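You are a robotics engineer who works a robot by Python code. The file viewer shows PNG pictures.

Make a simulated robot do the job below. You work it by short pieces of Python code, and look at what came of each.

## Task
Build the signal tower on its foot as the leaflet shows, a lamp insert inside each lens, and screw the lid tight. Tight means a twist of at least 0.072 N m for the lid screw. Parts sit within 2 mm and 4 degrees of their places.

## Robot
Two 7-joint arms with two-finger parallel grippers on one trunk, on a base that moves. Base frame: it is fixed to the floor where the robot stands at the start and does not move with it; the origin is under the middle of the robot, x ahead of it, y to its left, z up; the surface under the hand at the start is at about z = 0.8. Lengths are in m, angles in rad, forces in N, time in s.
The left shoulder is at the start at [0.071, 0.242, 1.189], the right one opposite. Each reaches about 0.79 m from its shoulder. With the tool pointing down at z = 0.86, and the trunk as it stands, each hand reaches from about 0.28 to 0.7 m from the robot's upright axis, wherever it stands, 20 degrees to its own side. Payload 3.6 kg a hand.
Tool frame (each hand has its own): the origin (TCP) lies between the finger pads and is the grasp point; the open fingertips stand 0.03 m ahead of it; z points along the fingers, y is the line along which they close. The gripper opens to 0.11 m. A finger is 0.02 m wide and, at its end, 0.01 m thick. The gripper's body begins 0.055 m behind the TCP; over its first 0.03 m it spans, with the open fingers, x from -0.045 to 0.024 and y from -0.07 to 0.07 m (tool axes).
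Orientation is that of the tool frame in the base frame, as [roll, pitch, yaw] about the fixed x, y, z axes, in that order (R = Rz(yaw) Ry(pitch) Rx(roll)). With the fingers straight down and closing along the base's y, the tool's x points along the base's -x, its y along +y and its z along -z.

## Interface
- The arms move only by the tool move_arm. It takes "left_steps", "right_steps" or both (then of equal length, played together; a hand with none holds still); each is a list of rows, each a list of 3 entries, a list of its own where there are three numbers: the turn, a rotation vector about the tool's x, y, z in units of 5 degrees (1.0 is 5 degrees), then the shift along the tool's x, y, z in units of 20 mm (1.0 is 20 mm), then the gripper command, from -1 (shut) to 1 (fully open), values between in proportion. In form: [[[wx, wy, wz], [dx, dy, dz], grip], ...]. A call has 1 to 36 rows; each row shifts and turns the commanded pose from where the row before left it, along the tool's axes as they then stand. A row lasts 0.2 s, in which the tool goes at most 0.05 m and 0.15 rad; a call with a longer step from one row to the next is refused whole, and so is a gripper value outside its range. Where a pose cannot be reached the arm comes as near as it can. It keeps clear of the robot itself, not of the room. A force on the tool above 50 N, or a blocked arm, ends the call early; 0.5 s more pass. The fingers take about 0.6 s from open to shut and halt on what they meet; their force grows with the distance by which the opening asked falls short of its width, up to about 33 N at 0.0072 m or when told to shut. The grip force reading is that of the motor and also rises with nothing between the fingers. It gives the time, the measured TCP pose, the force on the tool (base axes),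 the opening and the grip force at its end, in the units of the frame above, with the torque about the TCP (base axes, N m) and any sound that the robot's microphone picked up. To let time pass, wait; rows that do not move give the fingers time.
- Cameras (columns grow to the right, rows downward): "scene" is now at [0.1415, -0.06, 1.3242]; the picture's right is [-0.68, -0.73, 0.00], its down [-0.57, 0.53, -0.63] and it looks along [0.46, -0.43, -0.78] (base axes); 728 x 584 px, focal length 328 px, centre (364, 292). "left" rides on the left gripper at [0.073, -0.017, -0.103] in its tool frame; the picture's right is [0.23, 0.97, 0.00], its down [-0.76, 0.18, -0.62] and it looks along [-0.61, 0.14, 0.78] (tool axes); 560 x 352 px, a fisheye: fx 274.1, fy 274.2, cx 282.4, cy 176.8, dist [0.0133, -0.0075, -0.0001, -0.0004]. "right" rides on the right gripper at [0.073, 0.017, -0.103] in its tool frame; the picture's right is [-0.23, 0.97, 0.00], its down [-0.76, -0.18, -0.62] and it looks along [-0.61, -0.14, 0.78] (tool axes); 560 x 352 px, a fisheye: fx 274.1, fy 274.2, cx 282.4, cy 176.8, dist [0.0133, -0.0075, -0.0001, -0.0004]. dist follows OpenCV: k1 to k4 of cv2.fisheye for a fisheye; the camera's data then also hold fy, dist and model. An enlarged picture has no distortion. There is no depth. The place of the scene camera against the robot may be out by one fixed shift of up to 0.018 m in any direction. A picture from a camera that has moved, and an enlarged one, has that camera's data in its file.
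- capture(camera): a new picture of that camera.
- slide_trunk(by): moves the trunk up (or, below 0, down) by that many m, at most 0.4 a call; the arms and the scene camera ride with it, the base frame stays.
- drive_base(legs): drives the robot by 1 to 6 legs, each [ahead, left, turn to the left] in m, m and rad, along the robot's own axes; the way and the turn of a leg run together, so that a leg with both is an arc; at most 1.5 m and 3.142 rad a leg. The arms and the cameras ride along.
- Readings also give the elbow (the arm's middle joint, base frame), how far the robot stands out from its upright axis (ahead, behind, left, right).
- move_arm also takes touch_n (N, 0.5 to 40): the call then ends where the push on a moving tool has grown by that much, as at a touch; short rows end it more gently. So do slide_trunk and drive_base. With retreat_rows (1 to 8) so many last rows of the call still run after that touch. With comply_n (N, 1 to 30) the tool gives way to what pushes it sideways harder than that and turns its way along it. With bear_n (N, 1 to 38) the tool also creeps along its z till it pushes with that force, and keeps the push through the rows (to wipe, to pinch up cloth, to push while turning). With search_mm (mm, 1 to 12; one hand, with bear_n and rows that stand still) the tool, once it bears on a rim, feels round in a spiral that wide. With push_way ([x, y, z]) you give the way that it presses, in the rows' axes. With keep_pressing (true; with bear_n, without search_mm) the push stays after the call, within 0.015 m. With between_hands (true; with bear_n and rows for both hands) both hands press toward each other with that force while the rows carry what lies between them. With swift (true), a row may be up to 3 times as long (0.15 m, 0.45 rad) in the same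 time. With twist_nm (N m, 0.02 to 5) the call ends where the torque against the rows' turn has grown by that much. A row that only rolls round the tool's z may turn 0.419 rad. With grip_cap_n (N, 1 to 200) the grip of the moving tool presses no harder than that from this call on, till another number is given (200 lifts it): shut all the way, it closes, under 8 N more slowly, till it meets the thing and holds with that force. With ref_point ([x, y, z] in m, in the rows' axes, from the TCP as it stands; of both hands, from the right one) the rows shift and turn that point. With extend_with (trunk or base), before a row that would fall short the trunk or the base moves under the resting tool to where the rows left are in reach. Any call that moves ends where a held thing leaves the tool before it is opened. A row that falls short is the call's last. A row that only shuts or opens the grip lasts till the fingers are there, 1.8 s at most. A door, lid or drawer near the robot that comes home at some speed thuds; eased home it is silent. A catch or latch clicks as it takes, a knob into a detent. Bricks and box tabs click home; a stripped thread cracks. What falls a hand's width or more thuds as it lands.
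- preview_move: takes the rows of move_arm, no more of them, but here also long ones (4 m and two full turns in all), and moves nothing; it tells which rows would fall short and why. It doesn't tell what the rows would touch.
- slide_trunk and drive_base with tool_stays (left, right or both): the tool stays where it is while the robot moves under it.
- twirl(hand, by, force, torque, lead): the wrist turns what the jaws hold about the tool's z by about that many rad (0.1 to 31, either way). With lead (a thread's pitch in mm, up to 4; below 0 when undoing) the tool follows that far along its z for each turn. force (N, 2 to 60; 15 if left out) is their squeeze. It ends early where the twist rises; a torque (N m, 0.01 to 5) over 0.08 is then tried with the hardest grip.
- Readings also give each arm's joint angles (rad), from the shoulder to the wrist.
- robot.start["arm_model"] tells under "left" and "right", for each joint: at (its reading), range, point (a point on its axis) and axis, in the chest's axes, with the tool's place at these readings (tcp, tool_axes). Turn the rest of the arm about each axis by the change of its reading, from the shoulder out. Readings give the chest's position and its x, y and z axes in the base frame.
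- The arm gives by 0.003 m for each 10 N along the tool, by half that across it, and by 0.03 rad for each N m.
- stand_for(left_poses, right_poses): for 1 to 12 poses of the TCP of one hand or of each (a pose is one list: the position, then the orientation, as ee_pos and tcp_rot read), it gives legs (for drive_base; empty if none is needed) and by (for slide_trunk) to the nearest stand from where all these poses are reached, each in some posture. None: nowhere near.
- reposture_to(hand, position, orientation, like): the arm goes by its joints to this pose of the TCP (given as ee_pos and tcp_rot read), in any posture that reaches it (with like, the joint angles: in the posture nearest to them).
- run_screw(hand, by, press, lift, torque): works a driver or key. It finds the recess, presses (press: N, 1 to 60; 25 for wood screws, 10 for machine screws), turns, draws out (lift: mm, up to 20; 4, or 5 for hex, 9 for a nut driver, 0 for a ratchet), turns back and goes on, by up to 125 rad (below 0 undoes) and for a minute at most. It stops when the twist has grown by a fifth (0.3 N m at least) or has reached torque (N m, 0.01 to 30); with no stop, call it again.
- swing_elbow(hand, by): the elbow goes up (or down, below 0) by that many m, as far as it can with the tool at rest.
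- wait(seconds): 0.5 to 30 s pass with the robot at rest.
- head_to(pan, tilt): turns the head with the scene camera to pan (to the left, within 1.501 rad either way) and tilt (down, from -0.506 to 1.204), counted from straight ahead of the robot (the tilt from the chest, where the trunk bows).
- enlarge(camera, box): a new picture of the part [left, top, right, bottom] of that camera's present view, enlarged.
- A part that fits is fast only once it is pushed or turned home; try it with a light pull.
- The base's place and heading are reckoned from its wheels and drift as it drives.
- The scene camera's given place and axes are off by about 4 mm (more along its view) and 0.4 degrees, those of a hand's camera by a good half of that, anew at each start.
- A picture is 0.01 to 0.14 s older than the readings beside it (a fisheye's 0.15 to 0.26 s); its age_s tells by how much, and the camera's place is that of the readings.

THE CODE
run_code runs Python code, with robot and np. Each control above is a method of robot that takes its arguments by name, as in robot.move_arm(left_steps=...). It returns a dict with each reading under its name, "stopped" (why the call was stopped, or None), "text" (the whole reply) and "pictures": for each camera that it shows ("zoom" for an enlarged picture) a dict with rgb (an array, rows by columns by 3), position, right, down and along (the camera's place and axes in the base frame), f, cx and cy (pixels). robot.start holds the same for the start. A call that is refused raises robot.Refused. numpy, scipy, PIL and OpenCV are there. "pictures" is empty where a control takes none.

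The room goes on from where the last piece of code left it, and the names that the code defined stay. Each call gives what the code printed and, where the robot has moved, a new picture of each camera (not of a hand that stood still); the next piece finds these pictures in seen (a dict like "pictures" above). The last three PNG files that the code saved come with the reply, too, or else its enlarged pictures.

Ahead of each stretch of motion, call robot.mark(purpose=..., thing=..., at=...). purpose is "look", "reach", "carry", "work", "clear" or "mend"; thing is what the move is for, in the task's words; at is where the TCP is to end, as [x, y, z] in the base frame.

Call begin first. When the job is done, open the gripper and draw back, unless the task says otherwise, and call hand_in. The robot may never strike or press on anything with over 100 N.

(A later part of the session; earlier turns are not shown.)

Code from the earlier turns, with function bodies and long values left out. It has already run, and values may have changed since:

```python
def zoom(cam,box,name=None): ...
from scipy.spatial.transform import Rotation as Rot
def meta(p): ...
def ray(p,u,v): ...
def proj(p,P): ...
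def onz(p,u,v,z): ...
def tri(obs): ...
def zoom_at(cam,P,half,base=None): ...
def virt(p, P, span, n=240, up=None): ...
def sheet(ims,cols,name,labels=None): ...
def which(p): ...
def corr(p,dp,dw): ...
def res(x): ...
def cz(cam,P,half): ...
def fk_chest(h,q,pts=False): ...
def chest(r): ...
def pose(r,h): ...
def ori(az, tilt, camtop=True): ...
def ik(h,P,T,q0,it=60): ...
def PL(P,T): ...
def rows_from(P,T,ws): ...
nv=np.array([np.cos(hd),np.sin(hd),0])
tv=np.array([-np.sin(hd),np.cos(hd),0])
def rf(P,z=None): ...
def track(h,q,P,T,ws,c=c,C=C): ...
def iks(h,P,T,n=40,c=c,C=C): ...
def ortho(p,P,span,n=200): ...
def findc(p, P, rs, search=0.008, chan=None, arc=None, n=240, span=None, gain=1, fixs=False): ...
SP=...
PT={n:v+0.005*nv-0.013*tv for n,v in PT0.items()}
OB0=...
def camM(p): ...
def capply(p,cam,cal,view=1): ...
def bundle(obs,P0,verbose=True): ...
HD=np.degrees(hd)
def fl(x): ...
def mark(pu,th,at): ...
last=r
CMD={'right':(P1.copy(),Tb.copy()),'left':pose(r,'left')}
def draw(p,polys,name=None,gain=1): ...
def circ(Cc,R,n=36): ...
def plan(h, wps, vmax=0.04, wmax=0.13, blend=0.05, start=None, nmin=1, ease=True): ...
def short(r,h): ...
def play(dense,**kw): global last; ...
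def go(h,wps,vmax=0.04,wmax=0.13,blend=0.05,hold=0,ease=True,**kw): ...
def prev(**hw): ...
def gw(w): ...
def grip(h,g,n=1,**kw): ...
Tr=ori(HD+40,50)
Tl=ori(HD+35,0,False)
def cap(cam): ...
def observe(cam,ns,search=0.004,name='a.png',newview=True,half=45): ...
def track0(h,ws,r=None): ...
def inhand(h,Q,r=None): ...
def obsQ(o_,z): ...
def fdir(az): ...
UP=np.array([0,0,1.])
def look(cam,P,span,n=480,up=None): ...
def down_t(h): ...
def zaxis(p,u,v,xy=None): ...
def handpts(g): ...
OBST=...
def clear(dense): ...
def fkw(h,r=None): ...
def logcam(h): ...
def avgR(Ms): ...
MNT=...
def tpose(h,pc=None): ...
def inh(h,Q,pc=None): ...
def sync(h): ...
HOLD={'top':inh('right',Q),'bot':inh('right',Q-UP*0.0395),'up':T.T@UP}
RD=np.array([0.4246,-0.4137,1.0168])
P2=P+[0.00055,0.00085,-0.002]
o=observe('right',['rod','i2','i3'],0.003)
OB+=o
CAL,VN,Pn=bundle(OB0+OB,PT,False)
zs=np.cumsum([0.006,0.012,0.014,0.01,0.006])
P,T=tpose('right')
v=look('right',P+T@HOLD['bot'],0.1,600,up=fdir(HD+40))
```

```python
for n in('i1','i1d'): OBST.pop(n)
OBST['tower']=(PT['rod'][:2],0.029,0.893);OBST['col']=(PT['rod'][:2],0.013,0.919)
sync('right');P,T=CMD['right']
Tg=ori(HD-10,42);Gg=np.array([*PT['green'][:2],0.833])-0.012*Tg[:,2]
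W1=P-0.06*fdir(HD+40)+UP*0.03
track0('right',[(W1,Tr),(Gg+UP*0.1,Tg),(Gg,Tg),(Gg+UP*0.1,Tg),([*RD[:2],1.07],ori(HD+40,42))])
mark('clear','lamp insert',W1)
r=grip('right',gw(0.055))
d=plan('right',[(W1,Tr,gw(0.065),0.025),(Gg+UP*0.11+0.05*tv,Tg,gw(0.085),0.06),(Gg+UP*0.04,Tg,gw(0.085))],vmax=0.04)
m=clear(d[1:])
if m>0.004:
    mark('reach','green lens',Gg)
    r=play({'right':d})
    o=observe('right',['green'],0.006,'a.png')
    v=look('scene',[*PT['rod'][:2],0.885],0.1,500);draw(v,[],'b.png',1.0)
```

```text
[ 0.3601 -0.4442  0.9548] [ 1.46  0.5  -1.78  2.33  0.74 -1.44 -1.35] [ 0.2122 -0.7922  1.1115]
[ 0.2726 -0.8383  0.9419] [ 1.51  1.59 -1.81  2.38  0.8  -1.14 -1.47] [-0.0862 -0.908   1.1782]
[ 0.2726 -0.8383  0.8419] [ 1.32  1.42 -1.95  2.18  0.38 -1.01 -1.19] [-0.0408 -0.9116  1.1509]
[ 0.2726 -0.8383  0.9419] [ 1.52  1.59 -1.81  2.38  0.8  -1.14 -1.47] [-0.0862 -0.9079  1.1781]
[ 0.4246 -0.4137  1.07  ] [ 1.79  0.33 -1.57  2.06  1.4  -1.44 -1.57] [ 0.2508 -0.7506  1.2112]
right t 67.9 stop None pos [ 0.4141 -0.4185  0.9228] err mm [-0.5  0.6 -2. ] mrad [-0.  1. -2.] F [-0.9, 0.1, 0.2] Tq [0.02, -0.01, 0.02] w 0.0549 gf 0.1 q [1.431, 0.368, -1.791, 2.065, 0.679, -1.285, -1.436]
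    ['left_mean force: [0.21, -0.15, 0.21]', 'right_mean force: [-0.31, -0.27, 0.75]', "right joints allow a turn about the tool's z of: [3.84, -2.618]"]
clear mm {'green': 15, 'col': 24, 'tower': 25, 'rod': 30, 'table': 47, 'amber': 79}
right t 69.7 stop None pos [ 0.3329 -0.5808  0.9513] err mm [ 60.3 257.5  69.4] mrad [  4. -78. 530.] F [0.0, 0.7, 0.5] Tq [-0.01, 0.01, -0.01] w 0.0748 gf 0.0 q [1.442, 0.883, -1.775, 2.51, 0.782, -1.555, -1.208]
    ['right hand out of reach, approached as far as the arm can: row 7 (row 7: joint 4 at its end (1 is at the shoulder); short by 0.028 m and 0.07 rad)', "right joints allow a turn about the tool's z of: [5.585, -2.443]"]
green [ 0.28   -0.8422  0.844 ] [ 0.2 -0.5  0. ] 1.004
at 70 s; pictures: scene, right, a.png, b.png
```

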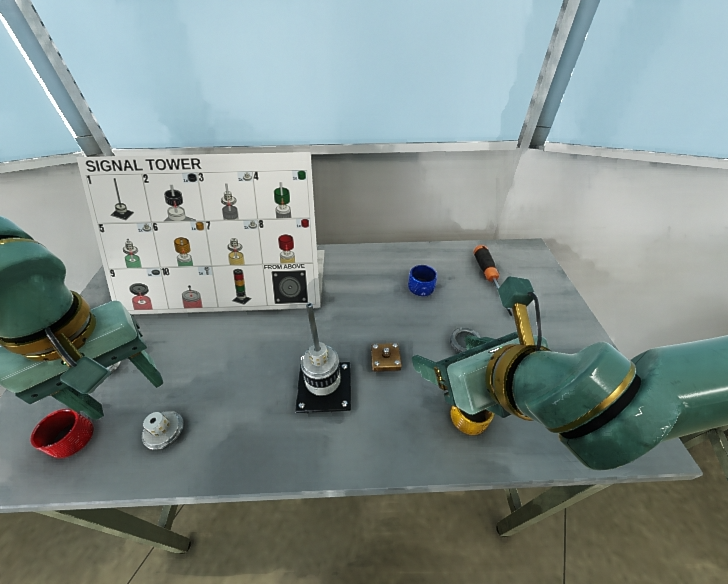

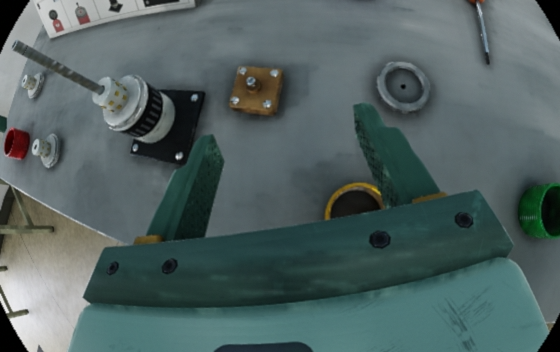

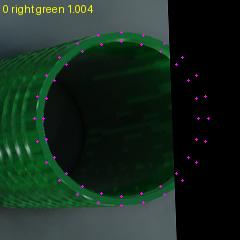

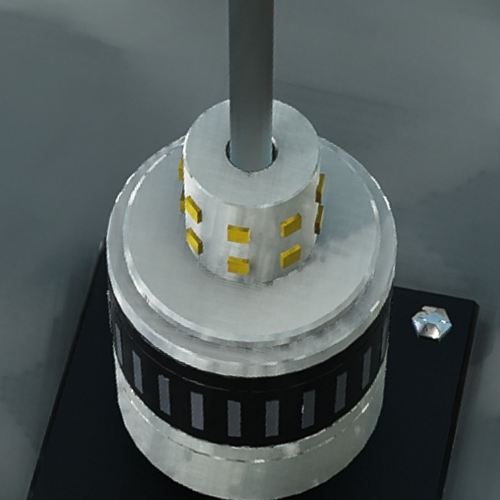

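```python
def ok(dense):
    t=robot.preview_move(**{h+'_steps':rows_from(*CMD[h],dense[h][:36]) for h in dense})['text']
    if 'every row is in reach' not in t: print('PREVIEW',t);return False
    return True
o=observe('right',['lid','screw','h1','h2','b1'],0.003,'b.png')
sync('right');P,T=CMD['right']
Tg=ori(HD+0,42);Gg=np.array([*PT['green'][:2],0.833])-0.012*Tg[:,2]
d=plan('right',[((P+Gg)/2+0.065*nv+UP*0.04,ori(HD+10,42),gw(0.085),0.15),(Gg+UP*0.05,Tg,gw(0.085))],vmax=0.04)
if clear(d)>0.01 and ok({'right':d}):
    r=play({'right':d})
    o2=observe('right',['green'],0.006,'a.png')
```

```text
lid [ 0.4283 -0.6885  0.8137] [-0.1 -0.4  0. ] 0.996
screw [ 0.4427 -0.5332  0.8366] [-0.1 -0.9  0. ] 1.056
h1 [ 0.4211 -0.5453  0.8226] [ 0.3 -0.6  0. ] 1.011
h2 [ 0.4308 -0.5108  0.8226] [ 0.3 -0.8  0. ] 1.022
b1 [ 0.3815 -0.4387  0.8134] [ 0.6 -1.1  0. ] 1.03
clear mm {'green': 21, 'table': 57, 'amber': 77, 'holder': 114, 'tower': 120, 'screw': 120}
right t 72.0 stop None pos [ 0.2711 -0.8416  0.8899] err mm [-1. -2. -2.] mrad [-1. -5. -1.] F [0.4, -0.9, 0.7] Tq [0.01, -0.04, -0.04] w 0.0851 gf 0.0 q [1.333, 1.578, -1.812, 2.258, 0.541, -0.827, -1.602]
    ["right joints allow a turn about the tool's z of: [4.538, -1.396]"]
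green [ 0.2801 -0.8458  0.844 ] [ 0.3 -4.1  0. ] 0.999
at 72 s; pictures: scene, right, b.png, a.png
```

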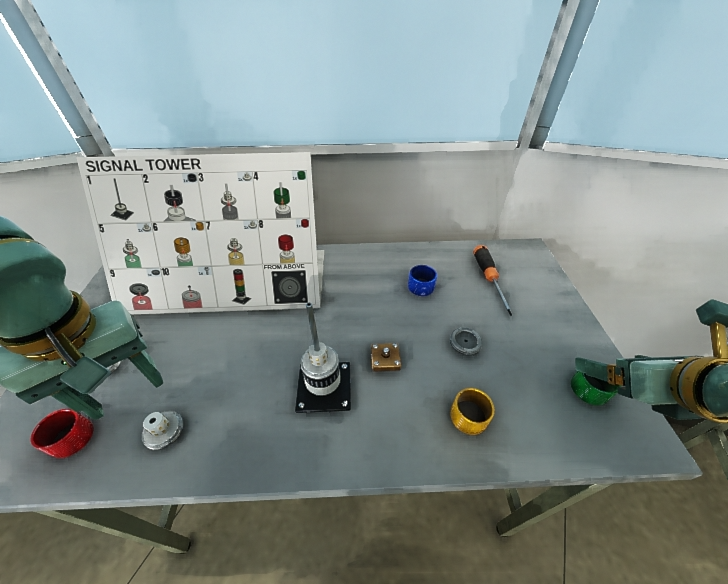

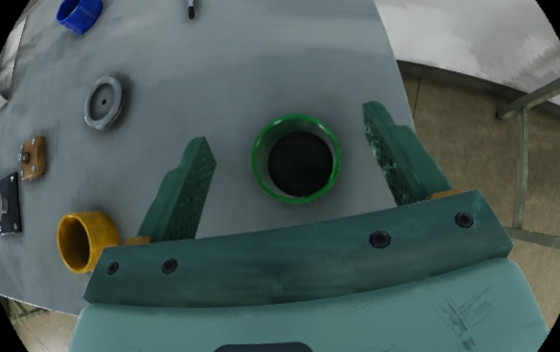

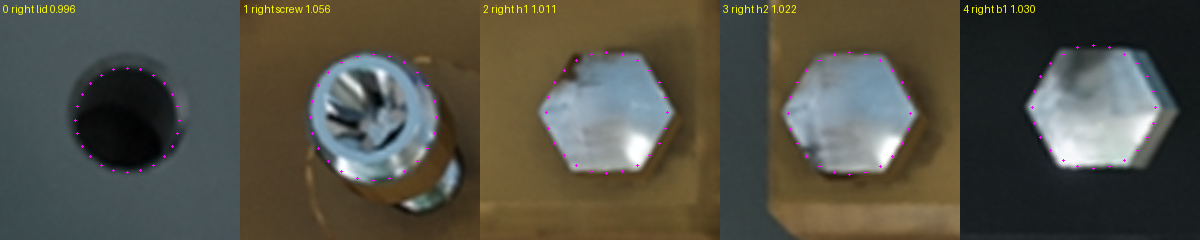

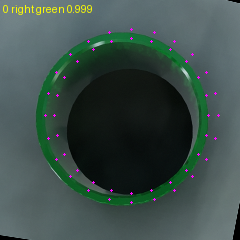

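```python
OB+=o
def sat(im): return 200*(im.max(2)-im.min(2))/(im.max(2)+25)
def lensc(cam,Pg,name='a.png',search=0.004):
    b=capply(cap(cam),cam,CAL);hf=int(min(170,max(45,1.3*b['f']*0.035/np.linalg.norm(Pg-b['position']))))
    pc=capply(zoom_at(cam,Pg,hf,base=b),cam,CAL)
    d_=Pg-b['position'];a0=np.degrees(np.arctan2(-d_@nv,-d_@tv))
    Q1,s1,v1=findc(pc,Pg,[(0.0289,-1)],search,chan=sat,arc=a0+np.linspace(-65,65,40),n=400,fixs=True)
    Q2,s2,v2=findc(pc,Pg,[(0.0258,1)],search,chan=sat,arc=a0+180+np.linspace(-60,60,40),n=400,fixs=True)
    sheet([v1,v2],2,name);print('lens',Q1,Q2);return (Q1+Q2)/2
Q=lensc('right',np.array([*PT['green'][:2],0.8455]))
if np.linalg.norm(Q[:2]-PT['green'][:2])<0.003:
    sync('right')
    Gg=np.array([*Q[:2],0.832])-0.012*Tg[:,2]
    r=go('right',[(Gg,Tg,gw(0.075))],vmax=0.016)
    r=grip('right',-1,grip_cap_n=18)
    Q=lensc('right',Q,'b.png')
```

```text
lens [ 0.2795 -0.8427  0.8455] [ 0.2802 -0.8424  0.8455]
right t 73.5 stop None pos [ 0.2712 -0.8416  0.8401] err mm [-0.9 -1.2 -0.8] mrad [2. 7. 7.] F [-0.2, 0.3, -0.8] Tq [0.01, 0.01, 0.01] w 0.0751 gf 0.1 q [1.234, 1.484, -1.857, 2.142, 0.321, -0.759, -1.452]
    ["right joints allow a turn about the tool's z of: [4.538, -1.571]"]
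right t 74.7 stop None pos [ 0.2712 -0.8418  0.8407] err mm [-0.9 -1.4 -0.2] mrad [4. 6. 7.] F [-0.6, 0.7, 1.9] Tq [0.0, -0.02, 0.01] w 0.0571 gf 15.5 q [1.234, 1.482, -1.855, 2.143, 0.328, -0.761, -1.454]
    ['left_mean force: [-0.28, 0.01, -0.06]', 'right_mean force: [0.06, -0.19, 0.44]', "right joints allow a turn about the tool's z of: [4.538, -1.571]"]
lens [ 0.2815 -0.8454  0.8455] [ 0.2816 -0.8453  0.8455]
at 75 s; pictures: scene, right, a.png, b.png
```

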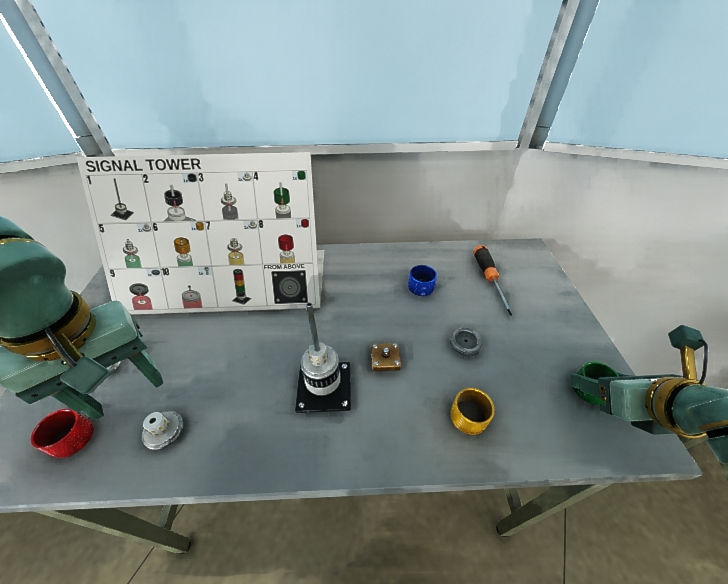

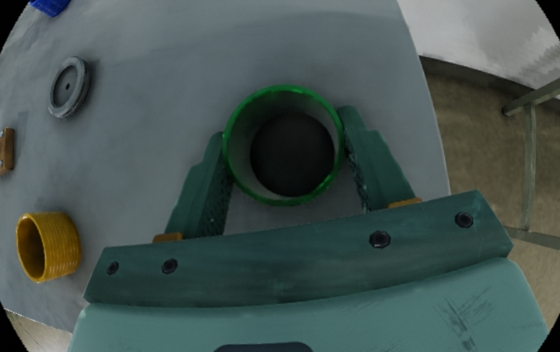

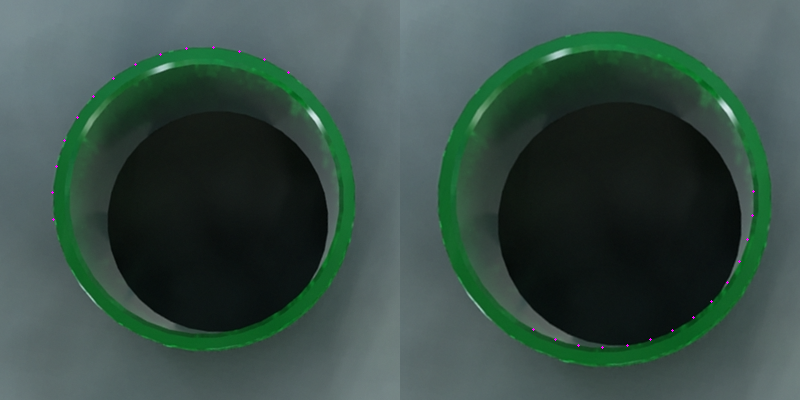

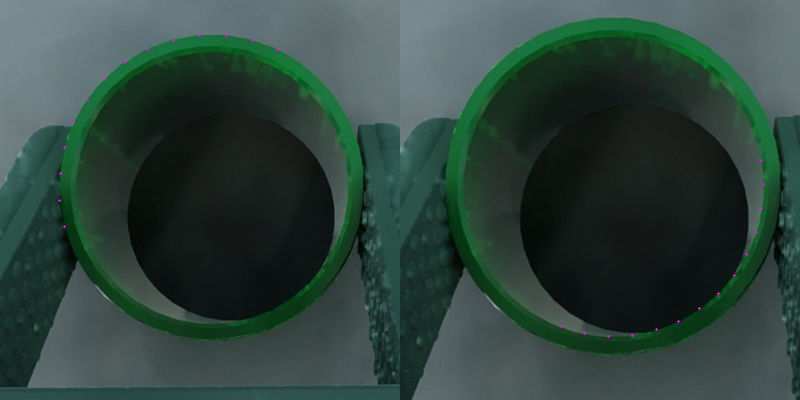

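```python
def est(h):
    P1,T1=pose(last,h);P2,T2=fkw(h);pc=cap(h);T=avgR([T1,T1,T2]);P3=pc['position']-T@MNT[h][0]
    return (P1+P2+P3)/3,T
def sync(h): CMD[h]=est(h)
def hold(h,Q,ht):
    P,T=est(h);top=inh(h,Q);up=T.T@UP
    HOLD.update(top=top,bot=top-ht*up,up=up);print(HOLD)
def where(h):
    P,T=est(h);print('bottom',P+T@HOLD['bot'],'top',P+T@HOLD['top'],'up',T@HOLD['up']);return P+T@HOLD['bot'],P+T@HOLD['top']
def Rz(deg): return Rot.from_euler('z',deg,degrees=True).as_matrix()
RD=np.array([0.4241,-0.4134,1.0168])
hold('right',Q,0.040);sync('right');P,T=CMD['right']
T2=Rz(40)@T
A=RD+UP*0.022-T2@HOLD['bot'];B=np.array([*RD[:2],0.898])-T2@HOLD['bot']
d=plan('right',[(P+UP*0.07+0.01*nv,T,-1,0.04),((P+A)/2+0.08*nv+UP*0.09,Rz(20)@T,-1,0.15),(A+UP*0.005-0.05*tv,T2,-1,0.03),(A,T2,-1,0.012),(B,T2,-1)],vmax=0.038)
print(len(d),[np.round((p+t@HOLD['bot']-RD)*1000) for p,t,g in d[-9:]])
OBST.pop('green')
if clear(d)>0.008 and ok({'right':d}):
    mark('carry','green lens',B-UP*0.01)
    r=play({'right':d})
    bo,to=where('right')
    v=look('right',bo,0.085,700,up=fdir(HD+40));draw(v,[],'a.png')
```

```text
{'top': array([0.0094, 0.0001, 0.004 ]), 'bot': array([-0.0172,  0.0002,  0.0339]), 'up': array([ 0.6643, -0.0019, -0.7474])}
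22 [array([  -7., -111.,   16.]), array([-10., -75.,  22.]), array([-10., -39.,  25.]), array([-1., -5., 21.]), array([  0.,   0., -10.]), array([  0.,   0., -46.]), array([  0.,   0., -83.]), array([   0.,    0., -107.]), array([   0.,    0., -119.])]
clear mm {'col': -10, 'rod': -4, 'tower': 13, 'table': 19, 'holder': 112, 'screw': 122}
at 75 s; pictures: none, as the robot has not moved
```

```python
_clear=clear
def clear(d,h='right'): return _clear([(p,t,g if g>-0.999 else gw(last[h+'_grip_width'])) for p,t,g in d])
if clear(d)>0.008 and ok({'right':d}):
    mark('carry','green lens',B-UP*0.01)
    r=play({'right':d})
    bo,to=where('right')
    v=look('right',bo,0.085,700,up=fdir(HD+40));draw(v,[],'a.png')
```

```text
clear mm {'tower': 13, 'col': 16, 'table': 19, 'rod': 24, 'holder': 96, 'screw': 103}
right t 80.0 stop None pos [ 0.4162 -0.4187  0.9362] err mm [ 0.9 -1.3  1.4] mrad [ 4. -3. -7.] F [-0.3, 0.8, -0.8] Tq [0.02, -0.02, 0.03] w 0.0567 gf 16.6 q [1.552, 0.326, -1.787, 2.03, 0.967, -1.292, -1.501]
    ["right joints allow a turn about the tool's z of: [4.887, -2.443]"]
bottom [ 0.4252 -0.4137  0.8994] top [ 0.4251 -0.4138  0.9394] up [-0.003  -0.0034  1.    ]
at 80 s; pictures: scene, right, a.png
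```

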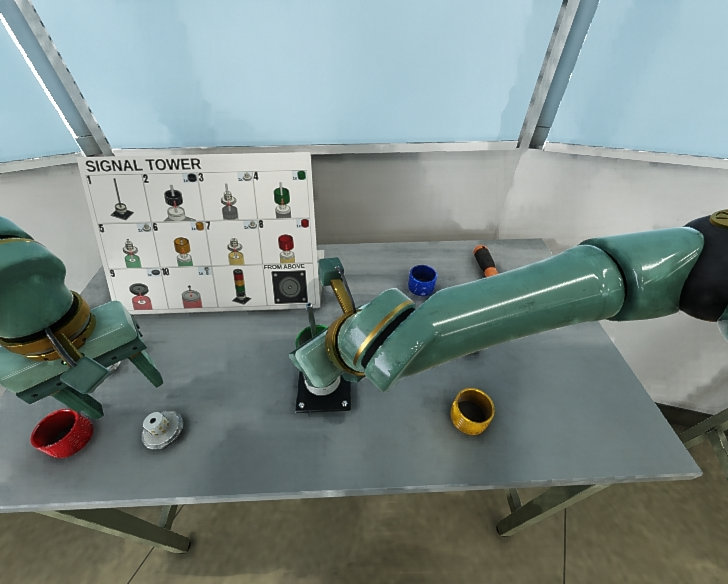

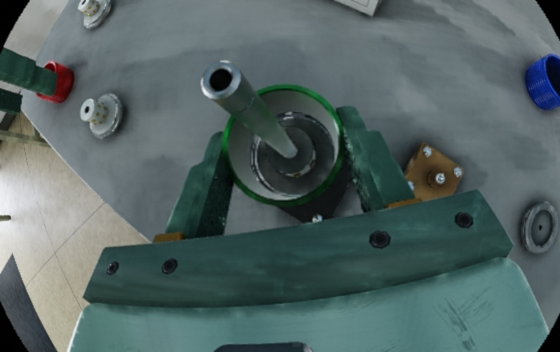

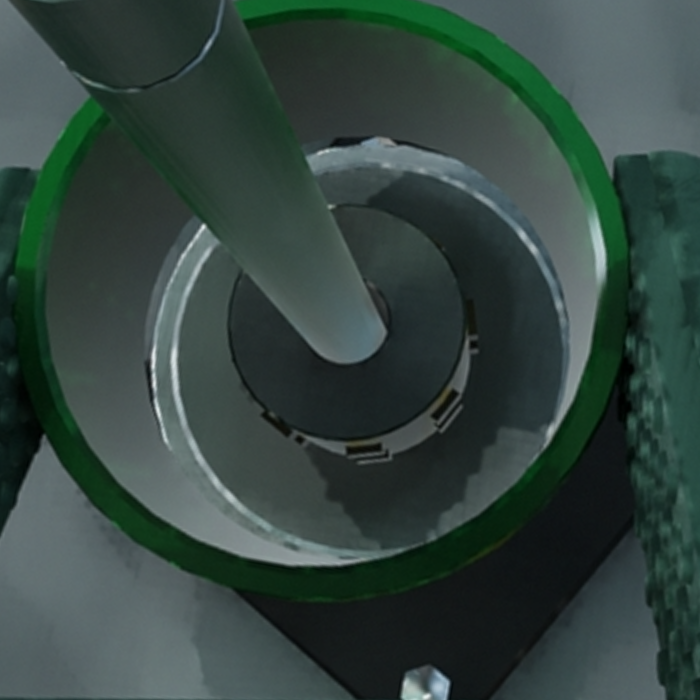

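```python
def fitcirc(p,uvs,z):
    X=np.array([onz(p,u,v_,z)[:2] for u,v_ in uvs]);A_=np.c_[2*X,np.ones(len(X))];so=np.linalg.lstsq(A_,(X**2).sum(1),rcond=None)[0]
    return so[:2],np.sqrt(so[2]+so[:2]@so[:2])
print('lens bottom',fitcirc(v,[(144,345),(355,137),(569,345),(355,557),(506,200),(205,497)],bo[2]))
print('column',fitcirc(v,[(229,320),(466,320),(347,204),(347,438)],0.919))
pc=v['src']
Q1,s1,v1=findc(pc,np.array([*RD[:2],0.919]),[(0.0125,0)],0.003,n=400)
Q2,s2,v2=findc(pc,bo,[(0.0257,0)],0.002,n=400)
Q3,s3,v3=findc(pc,to,[(0.0257,1),(0.0289,-1)],0.002,n=400,chan=sat)
print(Q1,s1,Q2,s2,Q3,s3);sheet([v1,v2,v3],3,'a.png')
o=observe('right',['rod','screw','h1','h2','lid'],0.003,'b.png')
```

```text
lens bottom (array([ 0.4261, -0.4136]), np.float64(0.02579967937343799))
column (array([ 0.4263, -0.4149]), np.float64(0.012727296226431739))
[ 0.4259 -0.415   0.919 ] 1.0212904464989772 [ 0.426  -0.4136  0.8994] 1.0000689543667418 [ 0.4259 -0.4143  0.9394] 0.9971226245365783
rod [ 0.4254 -0.415   1.0168] [ 1.2 -1.7  0. ] 0.949
screw [ 0.4442 -0.5332  0.8366] [ 1.5 -0.9  0. ] 1.038
h1 [ 0.4209 -0.5479  0.8226] [ 0.1 -3.2  0. ] 0.999
h2 [ 0.4318 -0.5118  0.8226] [ 1.3 -1.8  0. ] 0.999
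lid [ 0.4294 -0.6891  0.8137] [ 1.  -0.9  0. ] 0.978
at 80 s; pictures: a.png, b.png
```

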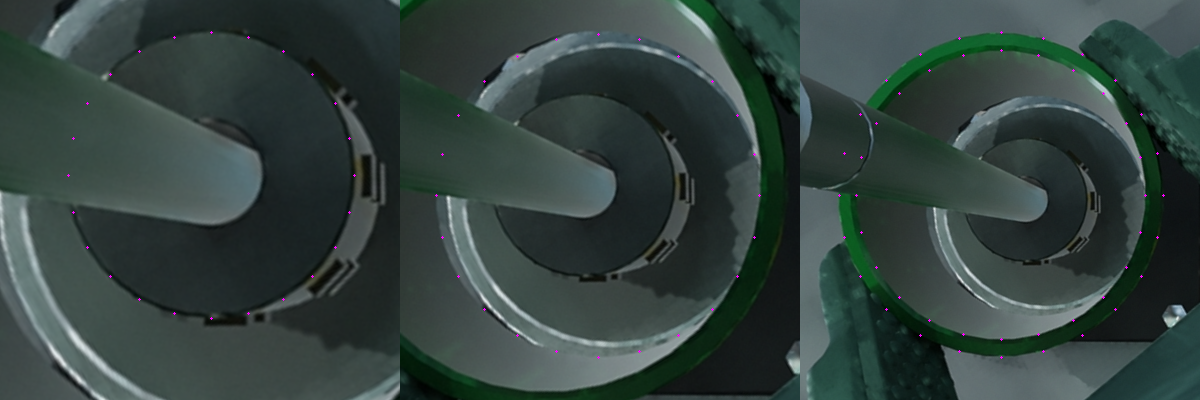

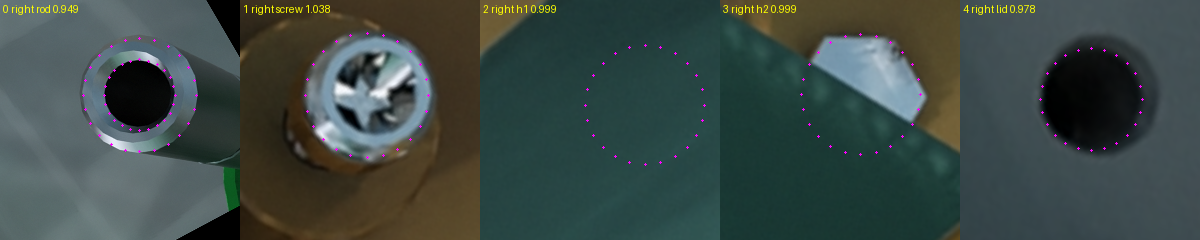

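```python
sync('right');P,T=CMD['right']
P2=P+[0,-0.0012,0]
r=play({'right':[(P2-UP*z,T,-1) for z in(0.001,0.003,0.005,0.007,0.009,0.011,0.013,0.015,0.017)]},touch_n=8)
bo,to=where('right')
v=look('right',bo,0.085,700,up=fdir(HD+40));draw(v,[],'a.png')
```

```text
right t 82.5 stop stopped in row 9 (right hand): the force on the tool changed by as much as was asked; the commanded pose now lies on the row's line, as far along as the tool got pos [ 0.4154 -0.42    0.9245] err mm [-0.9 -1.   5.4] mrad [-1. -1. -0.] F [-1.0, 0.8, 1.9] Tq [0.01, -0.1, -0.02] w 0.0567 gf 16.6 q [1.525, 0.326, -1.799, 2.014, 0.929, -1.276, -1.504]
    ["right joints allow a turn about the tool's z of: [4.712, -2.443]", "stopped in row 9 (right hand): the force on the tool changed by as much as was asked; the commanded pose now lies on the row's line, as far along as the tool got"]
bottom [ 0.4248 -0.4147  0.8879] top [ 0.4246 -0.4149  0.9279] up [-0.0035 -0.0029  1.    ]
at 82 s; pictures: scene, right, a.png
```

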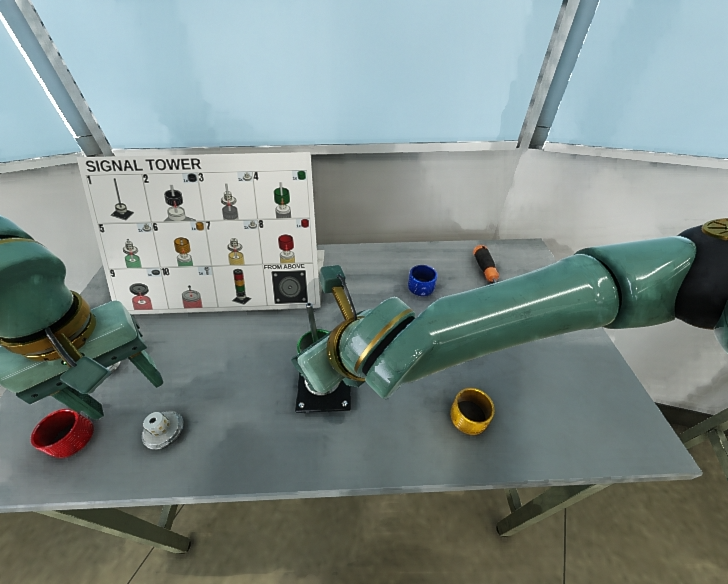

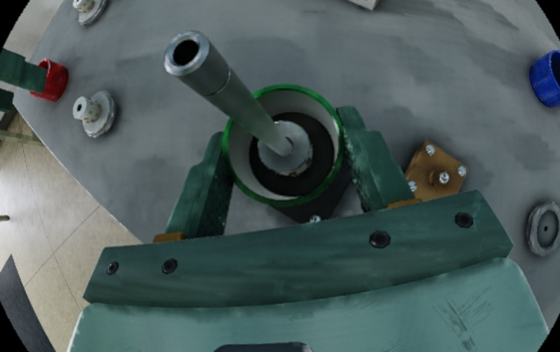

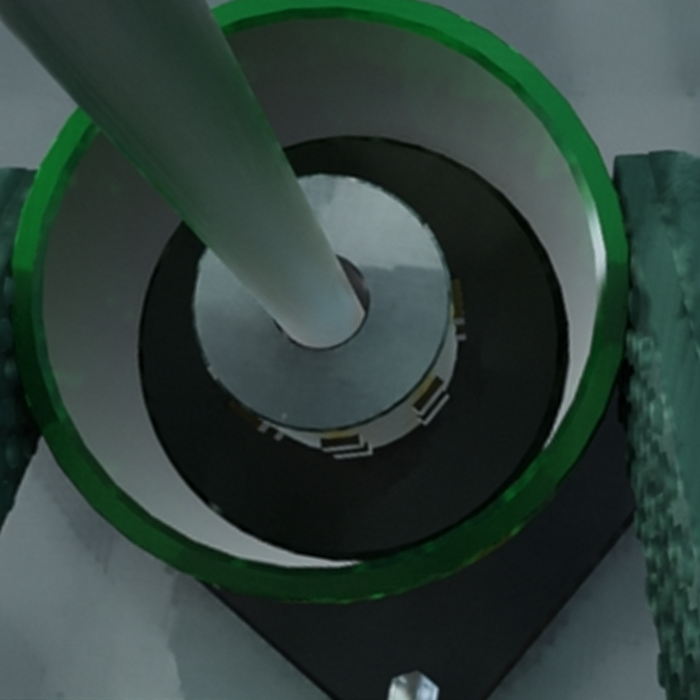

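```python
OBST['tower']=(PT['rod'][:2],0.029,0.928);OBST.pop('col')
sync('right');sync('left');P,T=CMD['right']
Ta=ori(HD+45,15);Ga=np.array([*PT['amber'][:2],0.838])-0.016*Ta[:,2]
W1=P-0.06*fdir(HD+40)+UP*0.03
track0('right',[(W1,T),(Ga+UP*0.06,Ta),(Ga,Ta),([*RD[:2],1.09],ori(HD+75,15)),([*RD[:2],0.98],ori(HD+75,15))])
mark('clear','green lens',W1)
r=grip('right',gw(0.082))
G2=np.array([*PT['i2'][:2],0.856])
d=plan('right',[(W1,T,gw(0.085),0.025),(Ga+UP*0.11+0.03*tv,Ta,gw(0.085),0.05),(Ga+UP*0.06,Ta,gw(0.085))],vmax=0.035)
dl=plan('left',[(G2+UP*0.03,Tl,gw(0.055))],vmax=0.012)
if clear(d[1:])>0.004 and ok({'right':d}) and ok({'left':dl}):
    mark('reach','lamp insert',G2)
    r=play({'right':d,'left':dl})
    SP['i2']=SP['i3']=[(0.0046,1),(0.0126,0)]
    o=observe('left',['i2'],0.004,'a.png')
    v=look('scene',[*PT['rod'][:2],0.895],0.11,500);draw(v,[],'b.png',1.0)
```

```text
[ 0.3613 -0.4439  0.9547] [ 1.58  0.45 -1.8   2.28  0.98 -1.43 -1.38] [ 0.2272 -0.7827  1.142 ]
[ 0.2977 -0.624   0.9135] [ 1.76  0.95 -1.98  2.31  1.51 -1.26 -2.12] [ 0.1116 -0.8836  1.1863]
[ 0.2977 -0.624   0.8535] [ 1.6   0.91 -2.01  2.22  1.31 -1.16 -2.12] [ 0.1198 -0.8771  1.1522]
[ 0.4241 -0.4134  1.09  ] [ 2.01  0.19 -1.66  1.63  2.27 -1.51 -2.59] [ 0.2572 -0.7082  1.2775]
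[ 0.4241 -0.4134  0.98  ] [ 1.8   0.19 -1.76  1.66  1.98 -1.34 -2.59] [ 0.2693 -0.71    1.2119]
right t 83.0 stop None pos [ 0.4155 -0.4193  0.9227] err mm [-0.3 -0.5 -2. ] mrad [-0. -0. -0.] F [0.0, 0.6, -1.0] Tq [-0.03, -0.02, -0.04] w 0.0819 gf 0.1 q [1.525, 0.33, -1.801, 2.016, 0.927, -1.274, -1.506]
    ['left_mean force: [0.18, -0.01, 0.06]', 'right_mean force: [0.02, 0.44, 0.69]', "right joints allow a turn about the tool's z of: [4.712, -2.443]"]
clear mm {'tower': 13, 'rod': 38, 'amber': 38, 'table': 76, 'holder': 90, 'screw': 91}
right t 85.6 stop None pos [ 0.2984 -0.6261  0.9125] err mm [ 0.7 -2.1 -1. ] mrad [-2. -4. -0.] F [0.3, 0.8, -0.4] Tq [-0.03, 0.0, 0.0] w 0.0849 gf 0.1 q [1.724, 0.956, -1.943, 2.306, 1.511, -1.283, -2.122]
    ["left joints allow a turn about the tool's z of: [1.222, -5.061]", "right joints allow a turn about the tool's z of: [5.061, -0.873]"]
left t 85.6 stop None pos [ 0.4283 -0.1593  0.8857] err mm [ 0.3 -0.6 -0.3] mrad [-2.  1. -2.] F [0.1, -0.4, -0.8] Tq [0.01, -0.01, 0.02] w 0.0571 gf 0.1 q [1.827, 1.126, -2.107, 2.115, -2.154, 1.389, -1.916]
    ["left joints allow a turn about the tool's z of: [1.222, -5.061]", "right joints allow a turn about the tool's z of: [5.061, -0.873]"]
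i2 [ 0.4271 -0.1579  0.8454] [-0.9  0.9  0. ] 1.015
at 86 s; pictures: scene, right, left, a.png, b.png
```

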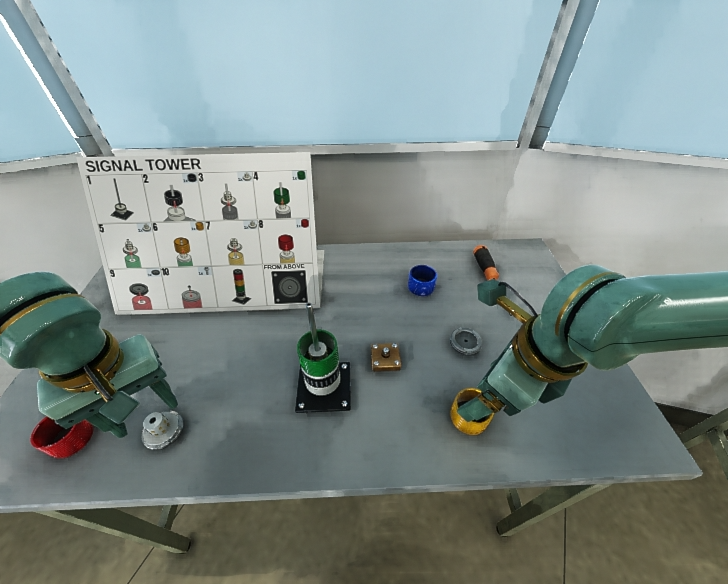

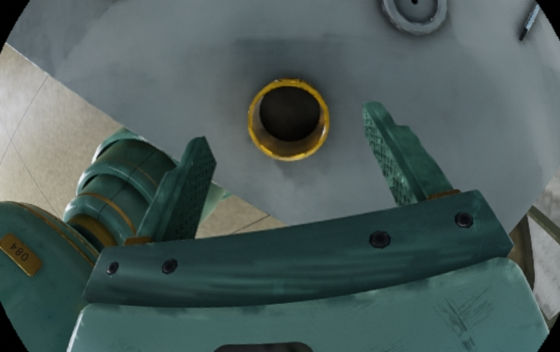

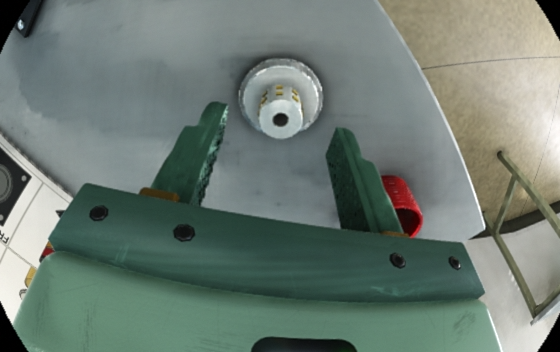

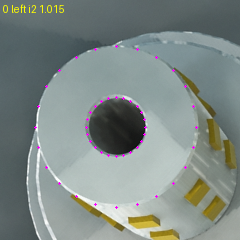

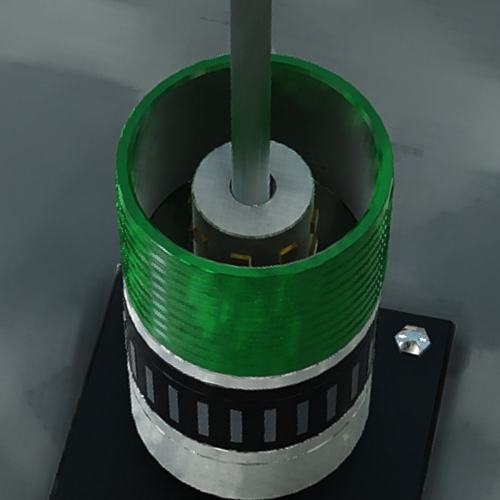

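```python
OB+=o
G2=np.array([0.4277,-0.1584,0.856])
r=go('left',[(G2,Tl,gw(0.042))],vmax=0.012)
r=grip('left',-1,grip_cap_n=25)
o=observe('left',['i2'],0.004,'a.png')
hold('left',obsQ(o[0],0.845),0.0387)
for n in('i2','i2d'): OBST.pop(n)
sync('left');P,T=CMD['left'];T2=Rz(30)@T
A=RD+UP*0.012+0.04*fdir(HD+65)-T2@HOLD['bot']
d=plan('left',[(P+UP*0.1,T,-1,0.06),(A+0.05*tv+UP*0.003,T2,-1,0.04),(A,T2,-1)],vmax=0.038)
if clear(d,'left')>0.008 and ok({'left':d}):
    mark('carry','lamp insert',[*RD[:2],0.974])
    r=play({'left':d})
    bo,to=where('left');PT['hb']=to;SP['hb']=SP['i2']
    o=observe('left',['rod','hb'],0.004,'b.png')
```

```text
left t 87.0 stop None pos [ 0.428  -0.1589  0.8548] err mm [ 0.3 -0.5 -1.2] mrad [-6. -2. -0.] F [0.3, 0.1, -0.1] Tq [0.0, -0.01, 0.02] w 0.0412 gf 0.1 q [1.745, 1.103, -2.115, 2.073, -2.194, 1.309, -1.873]
    ["left joints allow a turn about the tool's z of: [1.222, -5.061]"]
left t 88.1 stop None pos [ 0.4279 -0.159   0.856 ] err mm [ 0.2 -0.6  0. ] mrad [-4. -2. -0.] F [-1.1, 0.3, 0.5] Tq [0.04, 0.05, 0.02] w 0.025 gf 22.7 q [1.747, 1.101, -2.115, 2.073, -2.19, 1.312, -1.874]
    ['left_mean force: [0.27, -0.22, 0.7]', 'right_mean force: [-0.05, 0.05, 0.14]', "left joints allow a turn about the tool's z of: [1.222, -5.061]"]
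i2 [ 0.4281 -0.1592  0.8454] [ 0.  -0.5  0. ] 1.005
{'top': array([0.0005, 0.0005, 0.0105]), 'bot': array([0.0005, 0.0007, 0.0492]), 'up': array([ 0.0004, -0.0042, -1.    ])}
clear mm {'table': 33, 'rod': 42, 'red': 81, 'tower': 120, 'i3': 152, 'i3d': 154}
left t 91.0 stop None pos [ 0.4505 -0.3832  1.0768] err mm [-0.1 -0.4 -1.2] mrad [ 4.  0. -3.] F [-0.2, 0.5, -0.2] Tq [0.0, -0.04, 0.0] w 0.025 gf 23.7 q [2.054, 0.459, -1.759, 1.726, -1.845, 1.805, -1.349]
    ["left joints allow a turn about the tool's z of: [1.571, -4.887]"]
bottom [ 0.4501 -0.383   1.0276] top [ 0.4501 -0.3831  1.0663] up [-0.0001 -0.0038  1.    ]
rod [ 0.4239 -0.4138  1.0168] [-0.3 -0.5  0. ] 0.963
hb [ 0.4494 -0.3839  1.0663] [-0.7 -0.8  0. ] 0.991
at 91 s; pictures: scene, left, a.png, b.png
```

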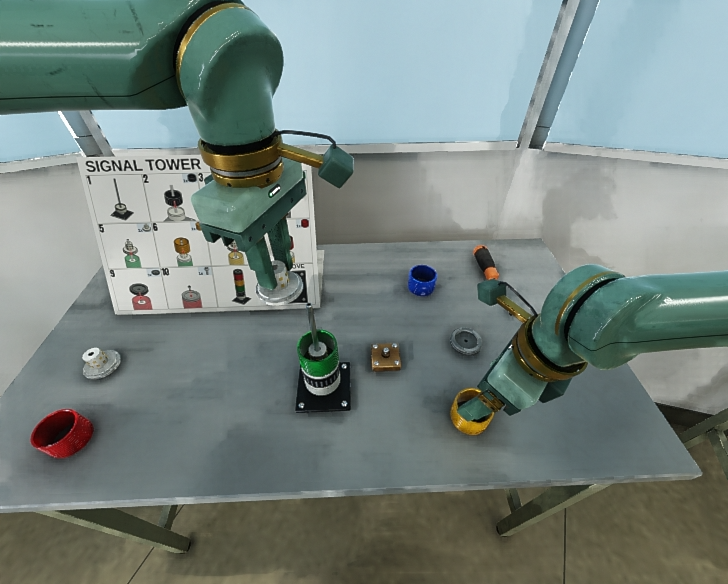

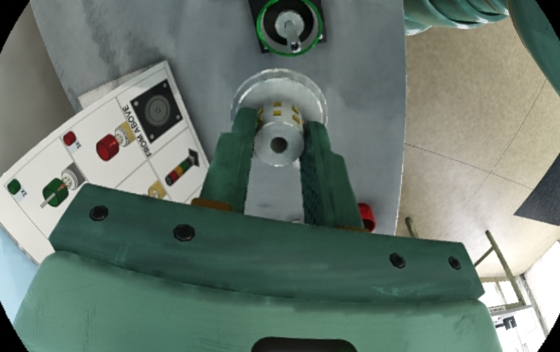

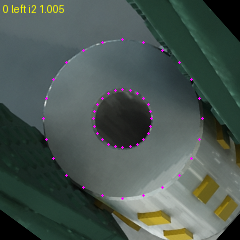

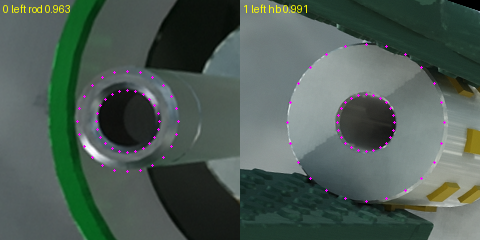

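```python
OB+=o[:1]
Pc,Tc=tpose('left');tc_=Pc+Tc@HOLD['top'];dz=tc_[2]-to[2]
top_c=obsQ(o[1],tc_[2]);rod_c=obsQ(o[0],RD[2]+dz)+[-0.0001,0.0002,0]
sh=rod_c-top_c-(bo-to);print(tc_,top_c,rod_c,sh)
Pe,Te=est('left');P,T=CMD['left']
r=go('left',[(P+sh+UP*0.004,T,-1)],vmax=0.02)
bo,to=where('left');print('moved',est('left')[0]-Pe)
v=look('scene',RD+UP*0.005,0.09,800)
draw(v,[circ(bo+UP*0.008,0.0288),circ(bo+UP*0.004,0.0288),circ(to,0.0126),[RD-UP*z for z in np.arange(0,0.08,0.005)]],'a.png');
```

```text
[ 0.4496 -0.3837  1.0656] [ 0.4496 -0.3835  1.0656] [ 0.4238 -0.4134  1.0161] [-0.0258 -0.0301 -0.0108]
left t 92.3 stop None pos [ 0.4255 -0.4129  1.0706] err mm [ 0.7 -0.  -0.6] mrad [ 4.  0. -3.] F [0.2, -0.3, -1.2] Tq [-0.01, -0.01, 0.02] w 0.025 gf 22.4 q [2.032, 0.375, -1.733, 1.74, -1.848, 1.789, -1.241]
    ["left joints allow a turn about the tool's z of: [1.745, -4.712]"]
bottom [ 0.4247 -0.4136  1.0217] top [ 0.4247 -0.4137  1.0604] up [-0.     -0.0037  1.    ]
moved [-0.0253 -0.0306 -0.0059]
at 92 s; pictures: scene, left, a.png
```

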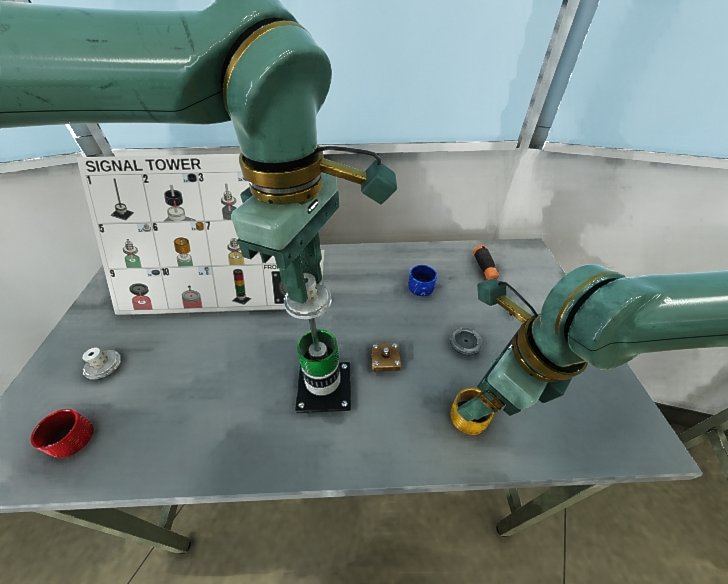

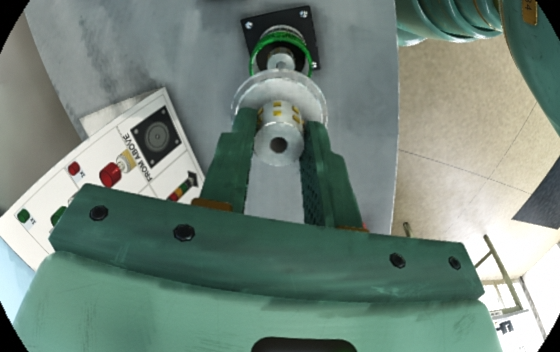

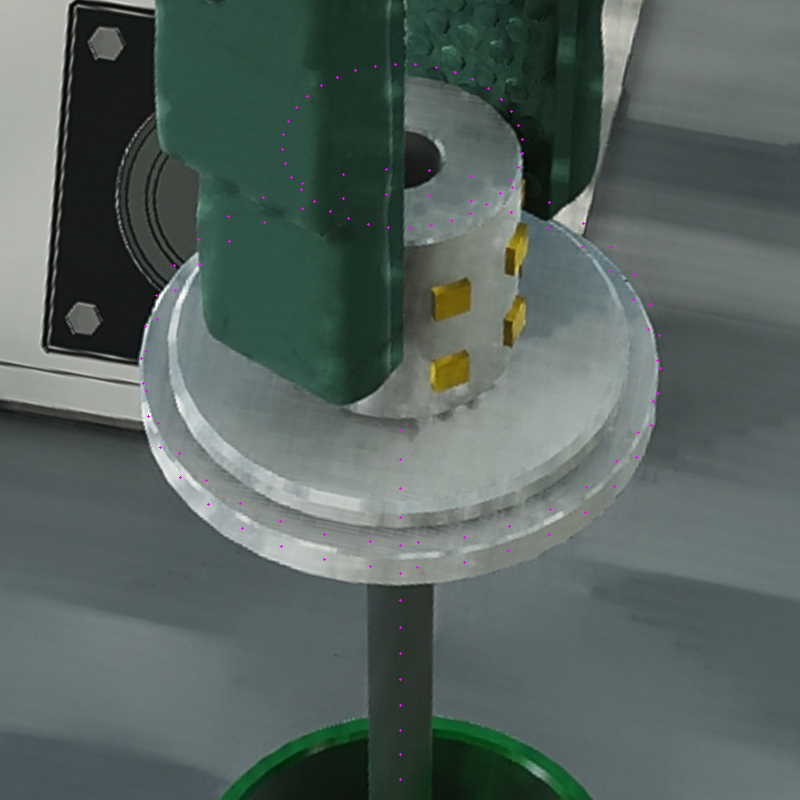

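```python
P,T=CMD['left']
r=play({'left':[(P-UP*z,T,-1) for z in(0.002,0.004,0.006,0.009,0.013,0.018,0.023)]},touch_n=4)
bo,to=where('left')
```

```text
left t 94.1 stop None pos [ 0.4256 -0.4124  1.047 ] err mm [ 0.8  0.5 -1.2] mrad [ 2.  2. -3.] F [-0.2, 0.1, -0.1] Tq [-0.06, 0.06, -0.01] w 0.025 gf 22.3 q [1.988, 0.377, -1.751, 1.756, -1.876, 1.747, -1.211]
    ["left joints allow a turn about the tool's z of: [1.745, -4.712]"]
bottom [ 0.4245 -0.4128  0.9978] top [ 0.4245 -0.4129  1.0365] up [ 0.0009 -0.0026  1.    ]
at 94 s; pictures: scene, left
```

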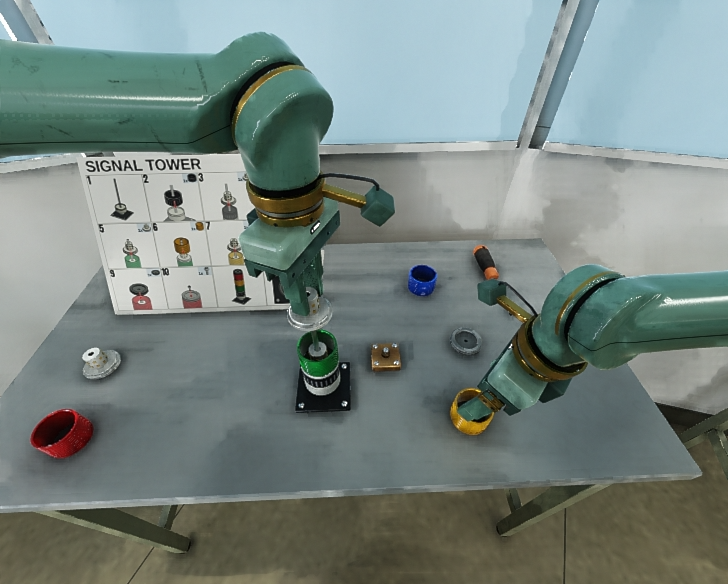

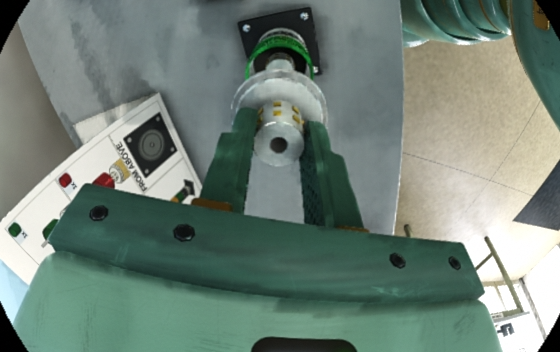

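```python
P,T=CMD['left']
r=play({'left':[(P-UP*z,T,-1) for z in np.cumsum([0.007,0.014,0.018,0.015,0.008])]})
P,T=CMD['left']
r=go('left',[(P-UP*0.02,T,-1)],vmax=0.003,ease=False,touch_n=10)
bo,to=where('left')
v=look('scene',bo,0.11,600);draw(v,[circ([*RD[:2],z],0.0289) for z in(0.928,0.932,0.888,0.884)],'a.png');
o=observe('left',['rod'],0.004,'b.png')
```

```text
left t 95.6 stop None pos [ 0.426  -0.4139  0.9847] err mm [ 1.2 -1.  -1.5] mrad [ 4.  0. -3.] F [-0.3, -0.1, -0.6] Tq [-0.02, 0.01, -0.01] w 0.025 gf 22.5 q [1.873, 0.37, -1.805, 1.768, -1.957, 1.642, -1.134]
    ["left joints allow a turn about the tool's z of: [1.92, -4.538]"]
left t 97.4 stop stopped in row 7 (left hand): the force on the tool changed by as much as was asked; the commanded pose now lies on the row's line, as far along as the tool got pos [ 0.4266 -0.4133  0.9751] err mm [ 1.8 -0.4  8.9] mrad [ 2.  2. -3.] F [-0.4, -0.3, 3.0] Tq [-0.01, 0.06, 0.0] w 0.025 gf 22.6 q [1.852, 0.368, -1.813, 1.765, -1.969, 1.623, -1.127]
    ["left joints allow a turn about the tool's z of: [1.92, -4.538]", "stopped in row 7 (left hand): the force on the tool changed by as much as was asked; the commanded pose now lies on the row's line, as far along as the tool got"]
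bottom [ 0.4253 -0.4136  0.9257] top [ 0.4253 -0.4137  0.9644] up [ 0.0009 -0.0021  1.    ]
rod [ 0.4206 -0.413   1.0168] [-3.5  0.2  0. ] 1.027
at 97 s; pictures: scene, left, a.png, b.png
```

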